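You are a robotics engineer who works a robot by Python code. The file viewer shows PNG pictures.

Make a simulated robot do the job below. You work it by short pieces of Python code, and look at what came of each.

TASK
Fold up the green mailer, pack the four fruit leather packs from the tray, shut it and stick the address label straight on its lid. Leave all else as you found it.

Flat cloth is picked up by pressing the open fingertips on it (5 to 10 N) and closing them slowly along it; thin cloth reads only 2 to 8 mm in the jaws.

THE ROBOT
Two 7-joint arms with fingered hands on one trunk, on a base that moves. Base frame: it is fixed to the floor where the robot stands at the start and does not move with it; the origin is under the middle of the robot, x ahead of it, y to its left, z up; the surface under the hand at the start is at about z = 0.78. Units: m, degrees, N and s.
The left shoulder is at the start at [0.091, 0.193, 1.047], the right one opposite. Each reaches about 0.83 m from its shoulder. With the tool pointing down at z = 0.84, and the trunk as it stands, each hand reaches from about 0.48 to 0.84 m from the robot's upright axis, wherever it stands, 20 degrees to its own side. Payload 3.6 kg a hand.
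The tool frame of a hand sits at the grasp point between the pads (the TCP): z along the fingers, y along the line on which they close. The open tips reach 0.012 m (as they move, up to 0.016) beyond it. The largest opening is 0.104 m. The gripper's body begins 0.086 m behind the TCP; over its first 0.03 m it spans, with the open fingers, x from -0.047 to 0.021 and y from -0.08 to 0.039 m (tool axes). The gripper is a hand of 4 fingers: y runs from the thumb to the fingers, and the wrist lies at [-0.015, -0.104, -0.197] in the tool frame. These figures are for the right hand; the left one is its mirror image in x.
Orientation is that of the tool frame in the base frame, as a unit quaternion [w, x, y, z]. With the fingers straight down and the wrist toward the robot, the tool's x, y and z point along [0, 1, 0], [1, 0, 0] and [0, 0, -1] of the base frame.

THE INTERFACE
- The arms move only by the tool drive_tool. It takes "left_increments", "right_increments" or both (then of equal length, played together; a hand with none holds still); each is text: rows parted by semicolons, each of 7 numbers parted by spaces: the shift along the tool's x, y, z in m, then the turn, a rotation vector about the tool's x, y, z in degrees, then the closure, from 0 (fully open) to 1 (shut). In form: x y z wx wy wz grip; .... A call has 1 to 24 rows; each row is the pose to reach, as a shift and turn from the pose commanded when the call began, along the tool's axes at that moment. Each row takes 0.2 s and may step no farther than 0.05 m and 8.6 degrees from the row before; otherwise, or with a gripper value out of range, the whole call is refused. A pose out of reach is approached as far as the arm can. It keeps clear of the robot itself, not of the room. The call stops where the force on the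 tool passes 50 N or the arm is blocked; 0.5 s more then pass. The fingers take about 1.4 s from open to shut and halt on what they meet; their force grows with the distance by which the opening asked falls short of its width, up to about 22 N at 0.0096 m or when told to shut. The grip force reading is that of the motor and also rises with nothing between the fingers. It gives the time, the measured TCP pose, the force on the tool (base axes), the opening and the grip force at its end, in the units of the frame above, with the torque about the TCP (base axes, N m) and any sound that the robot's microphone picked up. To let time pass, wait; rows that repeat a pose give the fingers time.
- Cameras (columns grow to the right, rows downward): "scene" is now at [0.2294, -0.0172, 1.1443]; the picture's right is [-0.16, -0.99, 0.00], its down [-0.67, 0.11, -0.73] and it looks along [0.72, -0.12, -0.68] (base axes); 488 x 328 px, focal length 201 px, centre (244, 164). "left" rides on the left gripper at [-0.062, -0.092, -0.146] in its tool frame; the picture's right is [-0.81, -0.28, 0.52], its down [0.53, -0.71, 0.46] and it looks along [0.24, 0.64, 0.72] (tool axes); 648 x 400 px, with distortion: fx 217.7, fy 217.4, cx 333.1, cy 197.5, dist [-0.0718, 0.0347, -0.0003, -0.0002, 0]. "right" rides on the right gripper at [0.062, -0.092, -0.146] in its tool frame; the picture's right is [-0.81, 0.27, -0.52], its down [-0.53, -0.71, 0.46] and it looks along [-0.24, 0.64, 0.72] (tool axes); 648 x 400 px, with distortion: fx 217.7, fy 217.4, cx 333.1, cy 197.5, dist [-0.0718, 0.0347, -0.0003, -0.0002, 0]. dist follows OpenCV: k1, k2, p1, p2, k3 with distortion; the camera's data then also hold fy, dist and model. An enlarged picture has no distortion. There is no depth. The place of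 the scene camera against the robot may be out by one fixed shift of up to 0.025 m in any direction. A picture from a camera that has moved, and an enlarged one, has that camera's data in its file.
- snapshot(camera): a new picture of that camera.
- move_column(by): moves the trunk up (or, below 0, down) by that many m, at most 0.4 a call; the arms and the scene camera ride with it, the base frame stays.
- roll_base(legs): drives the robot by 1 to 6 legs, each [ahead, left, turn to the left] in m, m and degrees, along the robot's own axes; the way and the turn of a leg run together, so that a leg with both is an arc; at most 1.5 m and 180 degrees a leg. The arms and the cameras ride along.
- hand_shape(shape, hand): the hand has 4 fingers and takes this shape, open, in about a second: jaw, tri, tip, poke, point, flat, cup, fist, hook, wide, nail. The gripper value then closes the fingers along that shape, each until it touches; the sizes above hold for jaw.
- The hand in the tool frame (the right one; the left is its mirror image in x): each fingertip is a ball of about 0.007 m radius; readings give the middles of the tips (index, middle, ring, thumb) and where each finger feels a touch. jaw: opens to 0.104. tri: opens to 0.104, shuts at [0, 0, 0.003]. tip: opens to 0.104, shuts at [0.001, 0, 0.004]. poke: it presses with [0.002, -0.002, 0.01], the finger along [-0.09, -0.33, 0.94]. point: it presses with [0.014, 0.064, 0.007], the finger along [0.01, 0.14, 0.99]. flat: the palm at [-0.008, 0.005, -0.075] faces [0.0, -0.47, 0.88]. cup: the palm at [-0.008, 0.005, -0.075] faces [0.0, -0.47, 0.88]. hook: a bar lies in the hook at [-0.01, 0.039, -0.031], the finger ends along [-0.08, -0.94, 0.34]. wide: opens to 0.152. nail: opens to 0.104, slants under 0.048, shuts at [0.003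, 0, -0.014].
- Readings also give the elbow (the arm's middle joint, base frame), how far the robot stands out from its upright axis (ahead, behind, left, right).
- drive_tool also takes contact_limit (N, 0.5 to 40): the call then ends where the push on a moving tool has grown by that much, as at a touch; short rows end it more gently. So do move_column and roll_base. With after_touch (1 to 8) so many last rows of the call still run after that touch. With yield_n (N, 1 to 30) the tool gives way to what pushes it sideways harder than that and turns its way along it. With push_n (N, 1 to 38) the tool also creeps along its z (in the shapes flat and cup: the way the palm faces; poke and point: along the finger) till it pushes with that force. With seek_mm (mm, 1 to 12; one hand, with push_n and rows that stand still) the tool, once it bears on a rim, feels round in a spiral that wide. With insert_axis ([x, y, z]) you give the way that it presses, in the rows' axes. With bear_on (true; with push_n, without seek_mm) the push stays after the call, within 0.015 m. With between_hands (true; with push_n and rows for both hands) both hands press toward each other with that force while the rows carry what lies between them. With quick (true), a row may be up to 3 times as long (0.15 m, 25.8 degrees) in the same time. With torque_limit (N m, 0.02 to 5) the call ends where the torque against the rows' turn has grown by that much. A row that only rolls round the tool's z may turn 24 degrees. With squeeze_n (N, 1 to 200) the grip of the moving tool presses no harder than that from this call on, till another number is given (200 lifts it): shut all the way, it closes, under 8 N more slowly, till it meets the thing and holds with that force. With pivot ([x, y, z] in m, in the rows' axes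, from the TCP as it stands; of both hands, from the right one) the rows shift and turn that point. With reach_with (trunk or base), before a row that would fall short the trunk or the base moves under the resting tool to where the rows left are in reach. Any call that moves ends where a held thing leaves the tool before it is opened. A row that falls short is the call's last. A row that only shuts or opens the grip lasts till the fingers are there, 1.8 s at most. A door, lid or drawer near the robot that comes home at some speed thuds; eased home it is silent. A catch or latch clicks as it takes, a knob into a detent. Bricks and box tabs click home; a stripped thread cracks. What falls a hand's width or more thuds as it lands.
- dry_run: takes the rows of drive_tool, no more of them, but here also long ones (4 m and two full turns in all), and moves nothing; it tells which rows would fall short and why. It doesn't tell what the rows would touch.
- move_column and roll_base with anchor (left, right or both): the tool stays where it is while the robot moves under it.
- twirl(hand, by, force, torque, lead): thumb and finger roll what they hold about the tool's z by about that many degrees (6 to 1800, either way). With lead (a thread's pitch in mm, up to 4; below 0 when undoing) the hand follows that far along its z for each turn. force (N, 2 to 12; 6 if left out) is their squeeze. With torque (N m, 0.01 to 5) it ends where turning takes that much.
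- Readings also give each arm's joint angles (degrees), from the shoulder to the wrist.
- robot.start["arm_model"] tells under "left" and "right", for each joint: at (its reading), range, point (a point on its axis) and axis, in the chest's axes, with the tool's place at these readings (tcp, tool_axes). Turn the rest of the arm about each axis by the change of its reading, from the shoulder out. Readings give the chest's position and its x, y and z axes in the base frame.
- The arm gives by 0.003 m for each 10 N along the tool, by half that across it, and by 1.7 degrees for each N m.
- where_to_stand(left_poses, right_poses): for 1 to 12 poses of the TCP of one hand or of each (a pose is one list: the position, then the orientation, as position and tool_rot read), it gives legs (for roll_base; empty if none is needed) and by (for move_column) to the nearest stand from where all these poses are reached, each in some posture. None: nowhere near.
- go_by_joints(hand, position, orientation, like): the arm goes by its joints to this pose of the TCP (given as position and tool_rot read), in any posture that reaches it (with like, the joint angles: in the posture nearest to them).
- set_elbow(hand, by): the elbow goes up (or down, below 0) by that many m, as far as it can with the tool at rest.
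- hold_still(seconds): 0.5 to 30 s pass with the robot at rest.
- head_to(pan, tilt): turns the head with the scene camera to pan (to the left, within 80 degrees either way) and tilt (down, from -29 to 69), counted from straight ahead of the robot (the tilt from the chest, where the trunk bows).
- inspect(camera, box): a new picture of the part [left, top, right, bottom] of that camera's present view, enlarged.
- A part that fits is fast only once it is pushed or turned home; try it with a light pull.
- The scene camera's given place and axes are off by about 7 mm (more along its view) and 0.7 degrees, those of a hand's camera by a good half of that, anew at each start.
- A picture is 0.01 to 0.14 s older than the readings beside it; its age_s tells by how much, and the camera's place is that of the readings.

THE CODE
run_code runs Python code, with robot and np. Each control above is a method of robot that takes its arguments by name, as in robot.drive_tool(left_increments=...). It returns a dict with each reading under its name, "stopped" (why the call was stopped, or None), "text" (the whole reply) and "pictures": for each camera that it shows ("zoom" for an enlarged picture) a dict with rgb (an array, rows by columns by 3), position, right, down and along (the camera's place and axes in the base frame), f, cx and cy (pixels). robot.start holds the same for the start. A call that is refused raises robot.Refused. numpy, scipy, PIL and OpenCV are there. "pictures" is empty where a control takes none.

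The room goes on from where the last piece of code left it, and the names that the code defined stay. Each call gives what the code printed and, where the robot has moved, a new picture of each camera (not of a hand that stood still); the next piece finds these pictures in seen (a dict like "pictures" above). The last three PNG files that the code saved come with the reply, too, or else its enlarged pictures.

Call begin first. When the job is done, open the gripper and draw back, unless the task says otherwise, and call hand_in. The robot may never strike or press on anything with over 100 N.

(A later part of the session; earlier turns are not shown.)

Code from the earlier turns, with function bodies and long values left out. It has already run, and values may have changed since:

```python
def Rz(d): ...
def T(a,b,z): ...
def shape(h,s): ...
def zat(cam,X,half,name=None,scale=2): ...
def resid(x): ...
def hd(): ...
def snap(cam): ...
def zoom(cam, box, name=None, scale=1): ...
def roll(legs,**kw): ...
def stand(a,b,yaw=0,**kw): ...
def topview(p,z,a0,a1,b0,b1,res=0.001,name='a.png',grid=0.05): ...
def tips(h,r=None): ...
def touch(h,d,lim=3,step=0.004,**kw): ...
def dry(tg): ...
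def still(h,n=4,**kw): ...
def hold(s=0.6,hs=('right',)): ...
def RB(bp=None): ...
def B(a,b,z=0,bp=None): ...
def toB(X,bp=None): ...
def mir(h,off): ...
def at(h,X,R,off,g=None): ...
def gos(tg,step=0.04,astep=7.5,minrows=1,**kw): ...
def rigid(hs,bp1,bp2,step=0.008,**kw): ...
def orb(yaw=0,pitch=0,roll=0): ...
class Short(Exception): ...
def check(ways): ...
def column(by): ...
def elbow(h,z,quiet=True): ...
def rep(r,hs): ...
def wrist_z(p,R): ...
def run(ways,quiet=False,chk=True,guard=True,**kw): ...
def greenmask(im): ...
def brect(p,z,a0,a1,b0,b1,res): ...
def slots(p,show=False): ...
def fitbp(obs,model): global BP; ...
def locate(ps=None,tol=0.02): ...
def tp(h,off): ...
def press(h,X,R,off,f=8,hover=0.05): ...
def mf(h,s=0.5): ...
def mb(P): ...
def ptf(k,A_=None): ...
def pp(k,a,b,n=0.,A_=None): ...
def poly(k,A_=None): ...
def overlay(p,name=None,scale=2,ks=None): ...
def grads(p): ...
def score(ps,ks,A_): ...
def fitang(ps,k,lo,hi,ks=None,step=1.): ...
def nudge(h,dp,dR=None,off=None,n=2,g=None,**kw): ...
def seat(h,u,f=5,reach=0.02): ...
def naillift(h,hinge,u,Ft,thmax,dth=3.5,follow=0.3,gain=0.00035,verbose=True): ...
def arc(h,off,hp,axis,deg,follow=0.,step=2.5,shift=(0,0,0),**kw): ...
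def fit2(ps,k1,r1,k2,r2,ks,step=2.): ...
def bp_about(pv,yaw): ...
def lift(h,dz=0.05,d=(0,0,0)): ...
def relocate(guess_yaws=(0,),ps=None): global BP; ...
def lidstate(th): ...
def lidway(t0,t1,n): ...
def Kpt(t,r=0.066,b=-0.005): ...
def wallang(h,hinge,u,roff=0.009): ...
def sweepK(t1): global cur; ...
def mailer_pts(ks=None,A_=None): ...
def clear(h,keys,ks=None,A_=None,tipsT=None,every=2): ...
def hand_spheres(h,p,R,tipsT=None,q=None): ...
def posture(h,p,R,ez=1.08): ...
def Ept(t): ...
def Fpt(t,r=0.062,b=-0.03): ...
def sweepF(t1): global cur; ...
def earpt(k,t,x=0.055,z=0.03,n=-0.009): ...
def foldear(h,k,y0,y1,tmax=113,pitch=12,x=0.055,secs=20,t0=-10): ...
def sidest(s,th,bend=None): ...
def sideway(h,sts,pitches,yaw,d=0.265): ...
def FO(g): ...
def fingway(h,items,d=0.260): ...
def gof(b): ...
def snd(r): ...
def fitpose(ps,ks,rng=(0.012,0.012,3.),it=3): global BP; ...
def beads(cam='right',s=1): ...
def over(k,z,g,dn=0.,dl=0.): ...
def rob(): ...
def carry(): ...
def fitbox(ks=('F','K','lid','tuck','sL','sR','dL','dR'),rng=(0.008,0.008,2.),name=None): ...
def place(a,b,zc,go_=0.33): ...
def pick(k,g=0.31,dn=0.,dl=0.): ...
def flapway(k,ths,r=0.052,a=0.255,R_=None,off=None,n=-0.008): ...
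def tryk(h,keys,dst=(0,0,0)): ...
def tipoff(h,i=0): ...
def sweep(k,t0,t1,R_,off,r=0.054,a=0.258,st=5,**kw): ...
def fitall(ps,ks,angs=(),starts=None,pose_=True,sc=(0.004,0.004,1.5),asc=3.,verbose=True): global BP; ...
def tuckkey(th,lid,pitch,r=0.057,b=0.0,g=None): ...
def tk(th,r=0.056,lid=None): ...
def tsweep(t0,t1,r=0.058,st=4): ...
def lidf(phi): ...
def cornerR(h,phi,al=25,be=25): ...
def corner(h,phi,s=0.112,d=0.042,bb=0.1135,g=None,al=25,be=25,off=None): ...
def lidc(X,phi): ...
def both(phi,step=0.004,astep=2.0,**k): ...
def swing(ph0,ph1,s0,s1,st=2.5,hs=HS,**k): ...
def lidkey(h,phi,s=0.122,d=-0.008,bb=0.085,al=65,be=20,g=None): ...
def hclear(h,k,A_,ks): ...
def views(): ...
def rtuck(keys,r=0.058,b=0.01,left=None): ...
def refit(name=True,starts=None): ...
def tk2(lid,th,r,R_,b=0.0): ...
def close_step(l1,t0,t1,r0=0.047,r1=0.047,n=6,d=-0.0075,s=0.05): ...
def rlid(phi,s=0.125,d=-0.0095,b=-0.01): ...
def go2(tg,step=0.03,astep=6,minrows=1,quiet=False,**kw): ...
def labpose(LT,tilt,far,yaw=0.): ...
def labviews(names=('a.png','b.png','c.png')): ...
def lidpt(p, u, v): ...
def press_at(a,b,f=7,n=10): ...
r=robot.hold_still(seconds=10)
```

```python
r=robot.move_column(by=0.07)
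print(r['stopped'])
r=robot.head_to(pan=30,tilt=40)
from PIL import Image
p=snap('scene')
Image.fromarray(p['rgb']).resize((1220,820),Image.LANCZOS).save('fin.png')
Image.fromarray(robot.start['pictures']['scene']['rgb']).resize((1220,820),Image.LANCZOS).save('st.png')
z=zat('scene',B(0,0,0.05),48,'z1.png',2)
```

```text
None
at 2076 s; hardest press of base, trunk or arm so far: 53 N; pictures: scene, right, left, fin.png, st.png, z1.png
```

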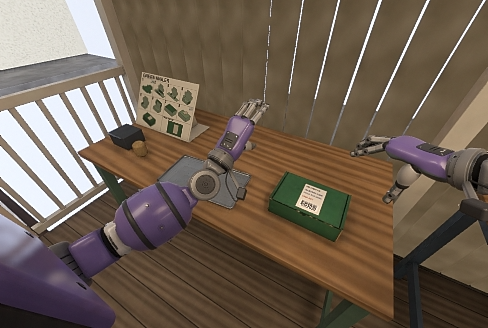

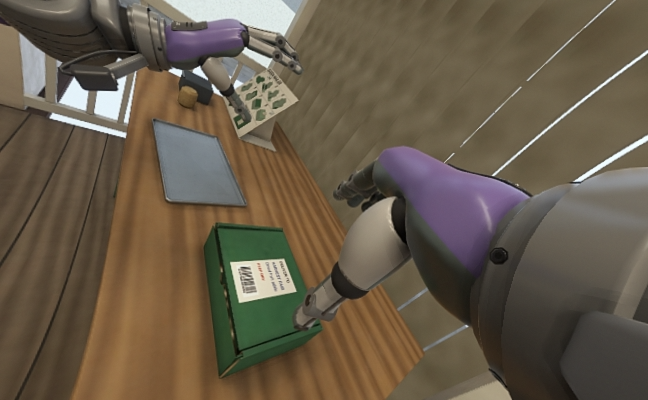

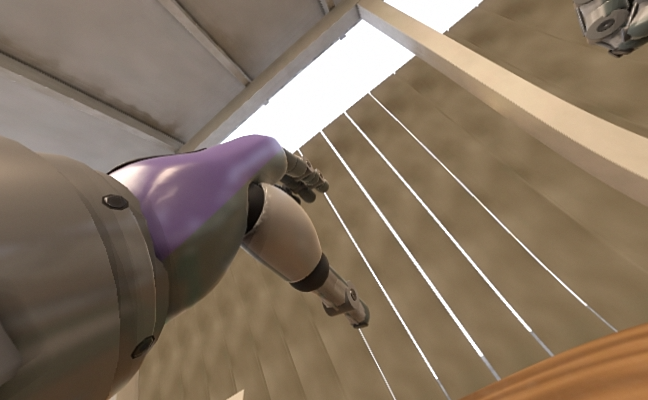

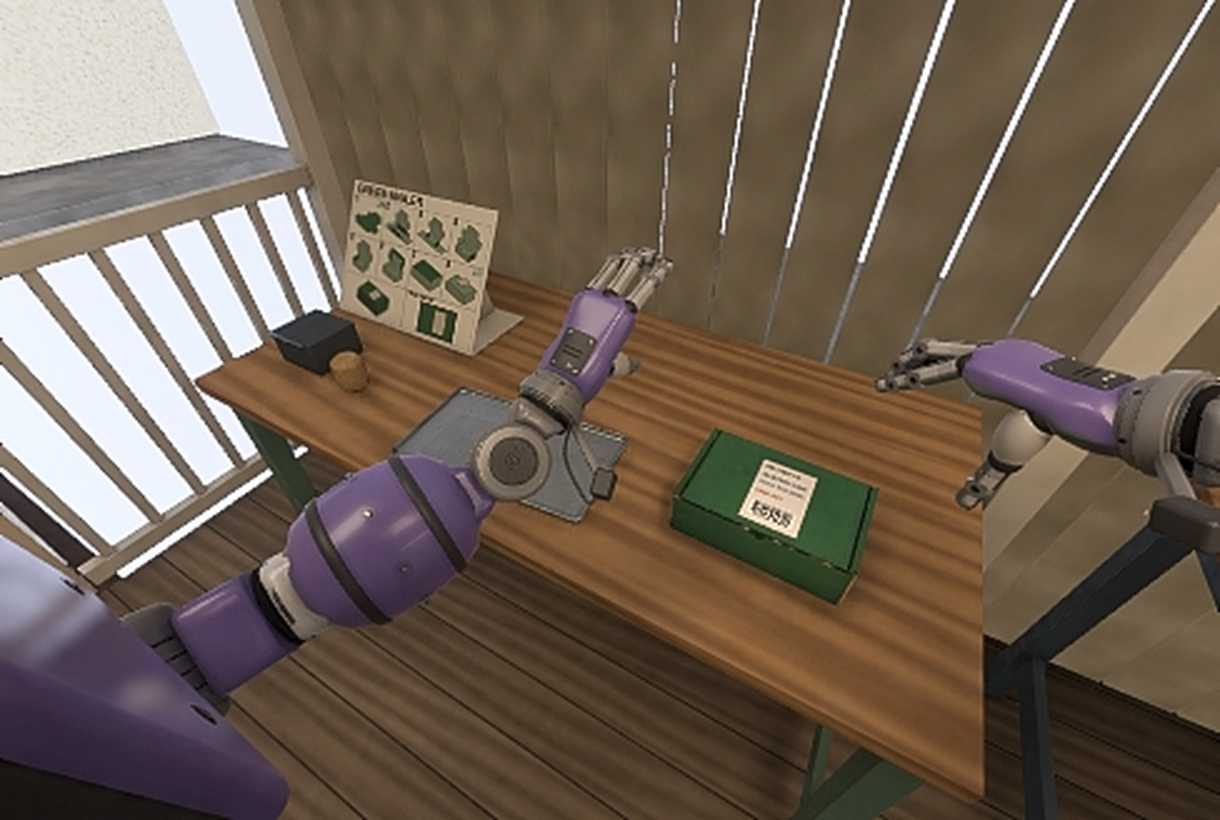

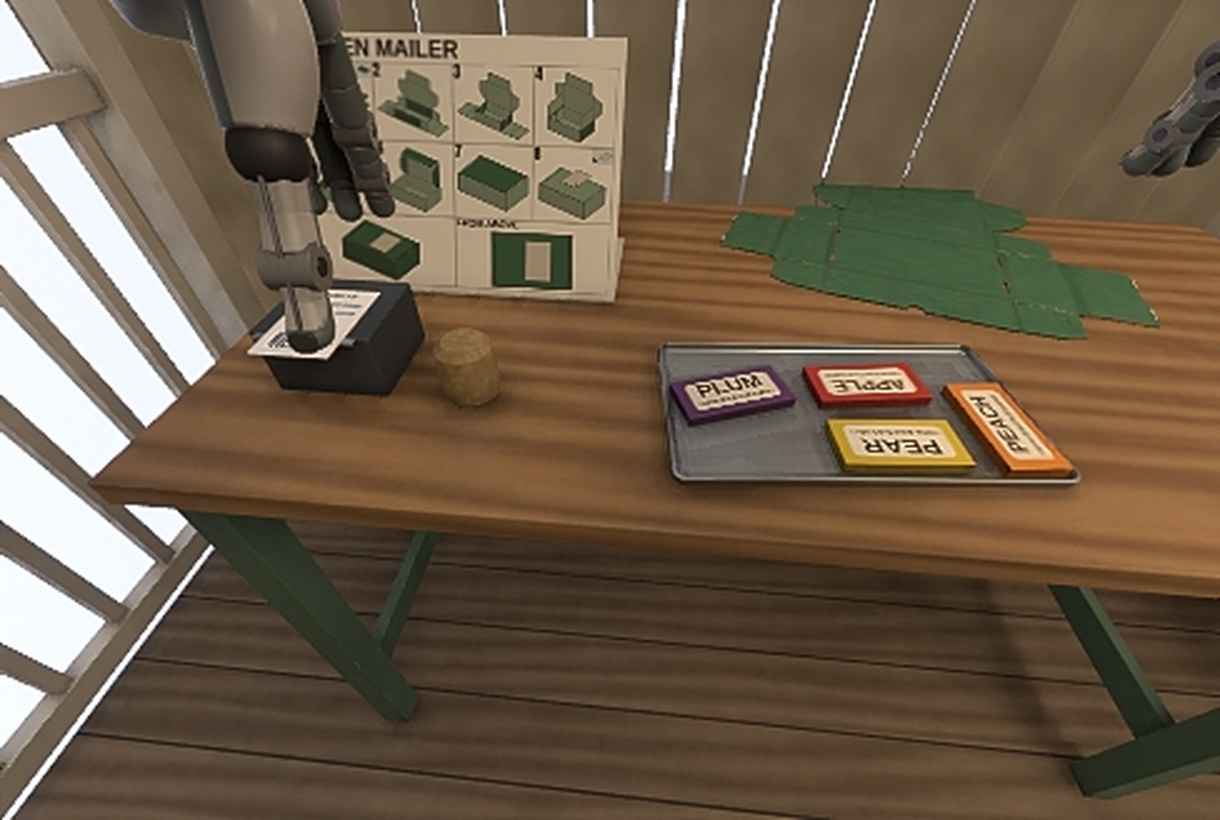

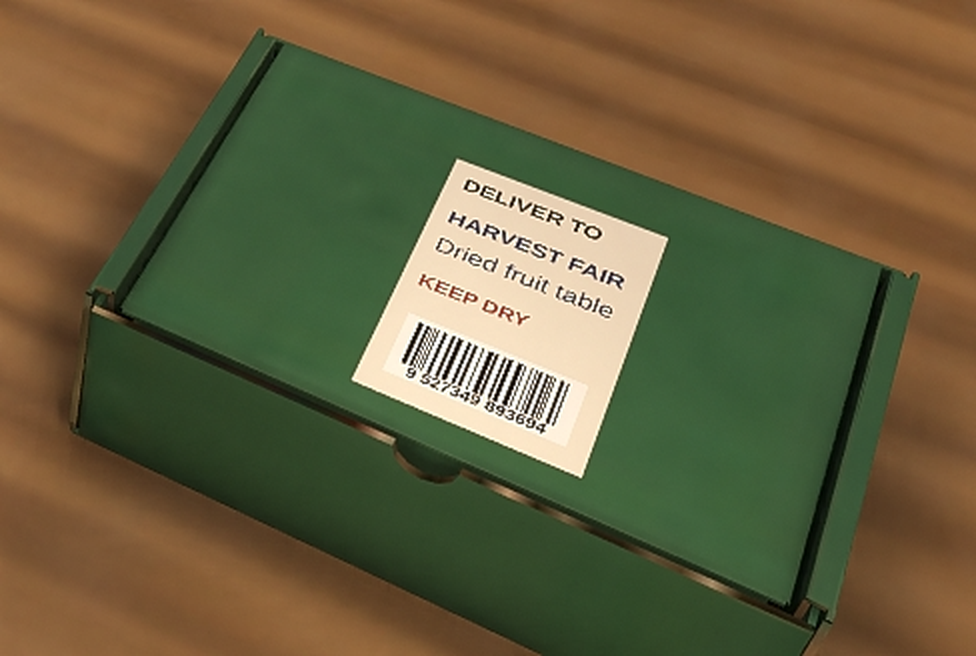

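Request:
hand_in()

```text
Handed in.
```

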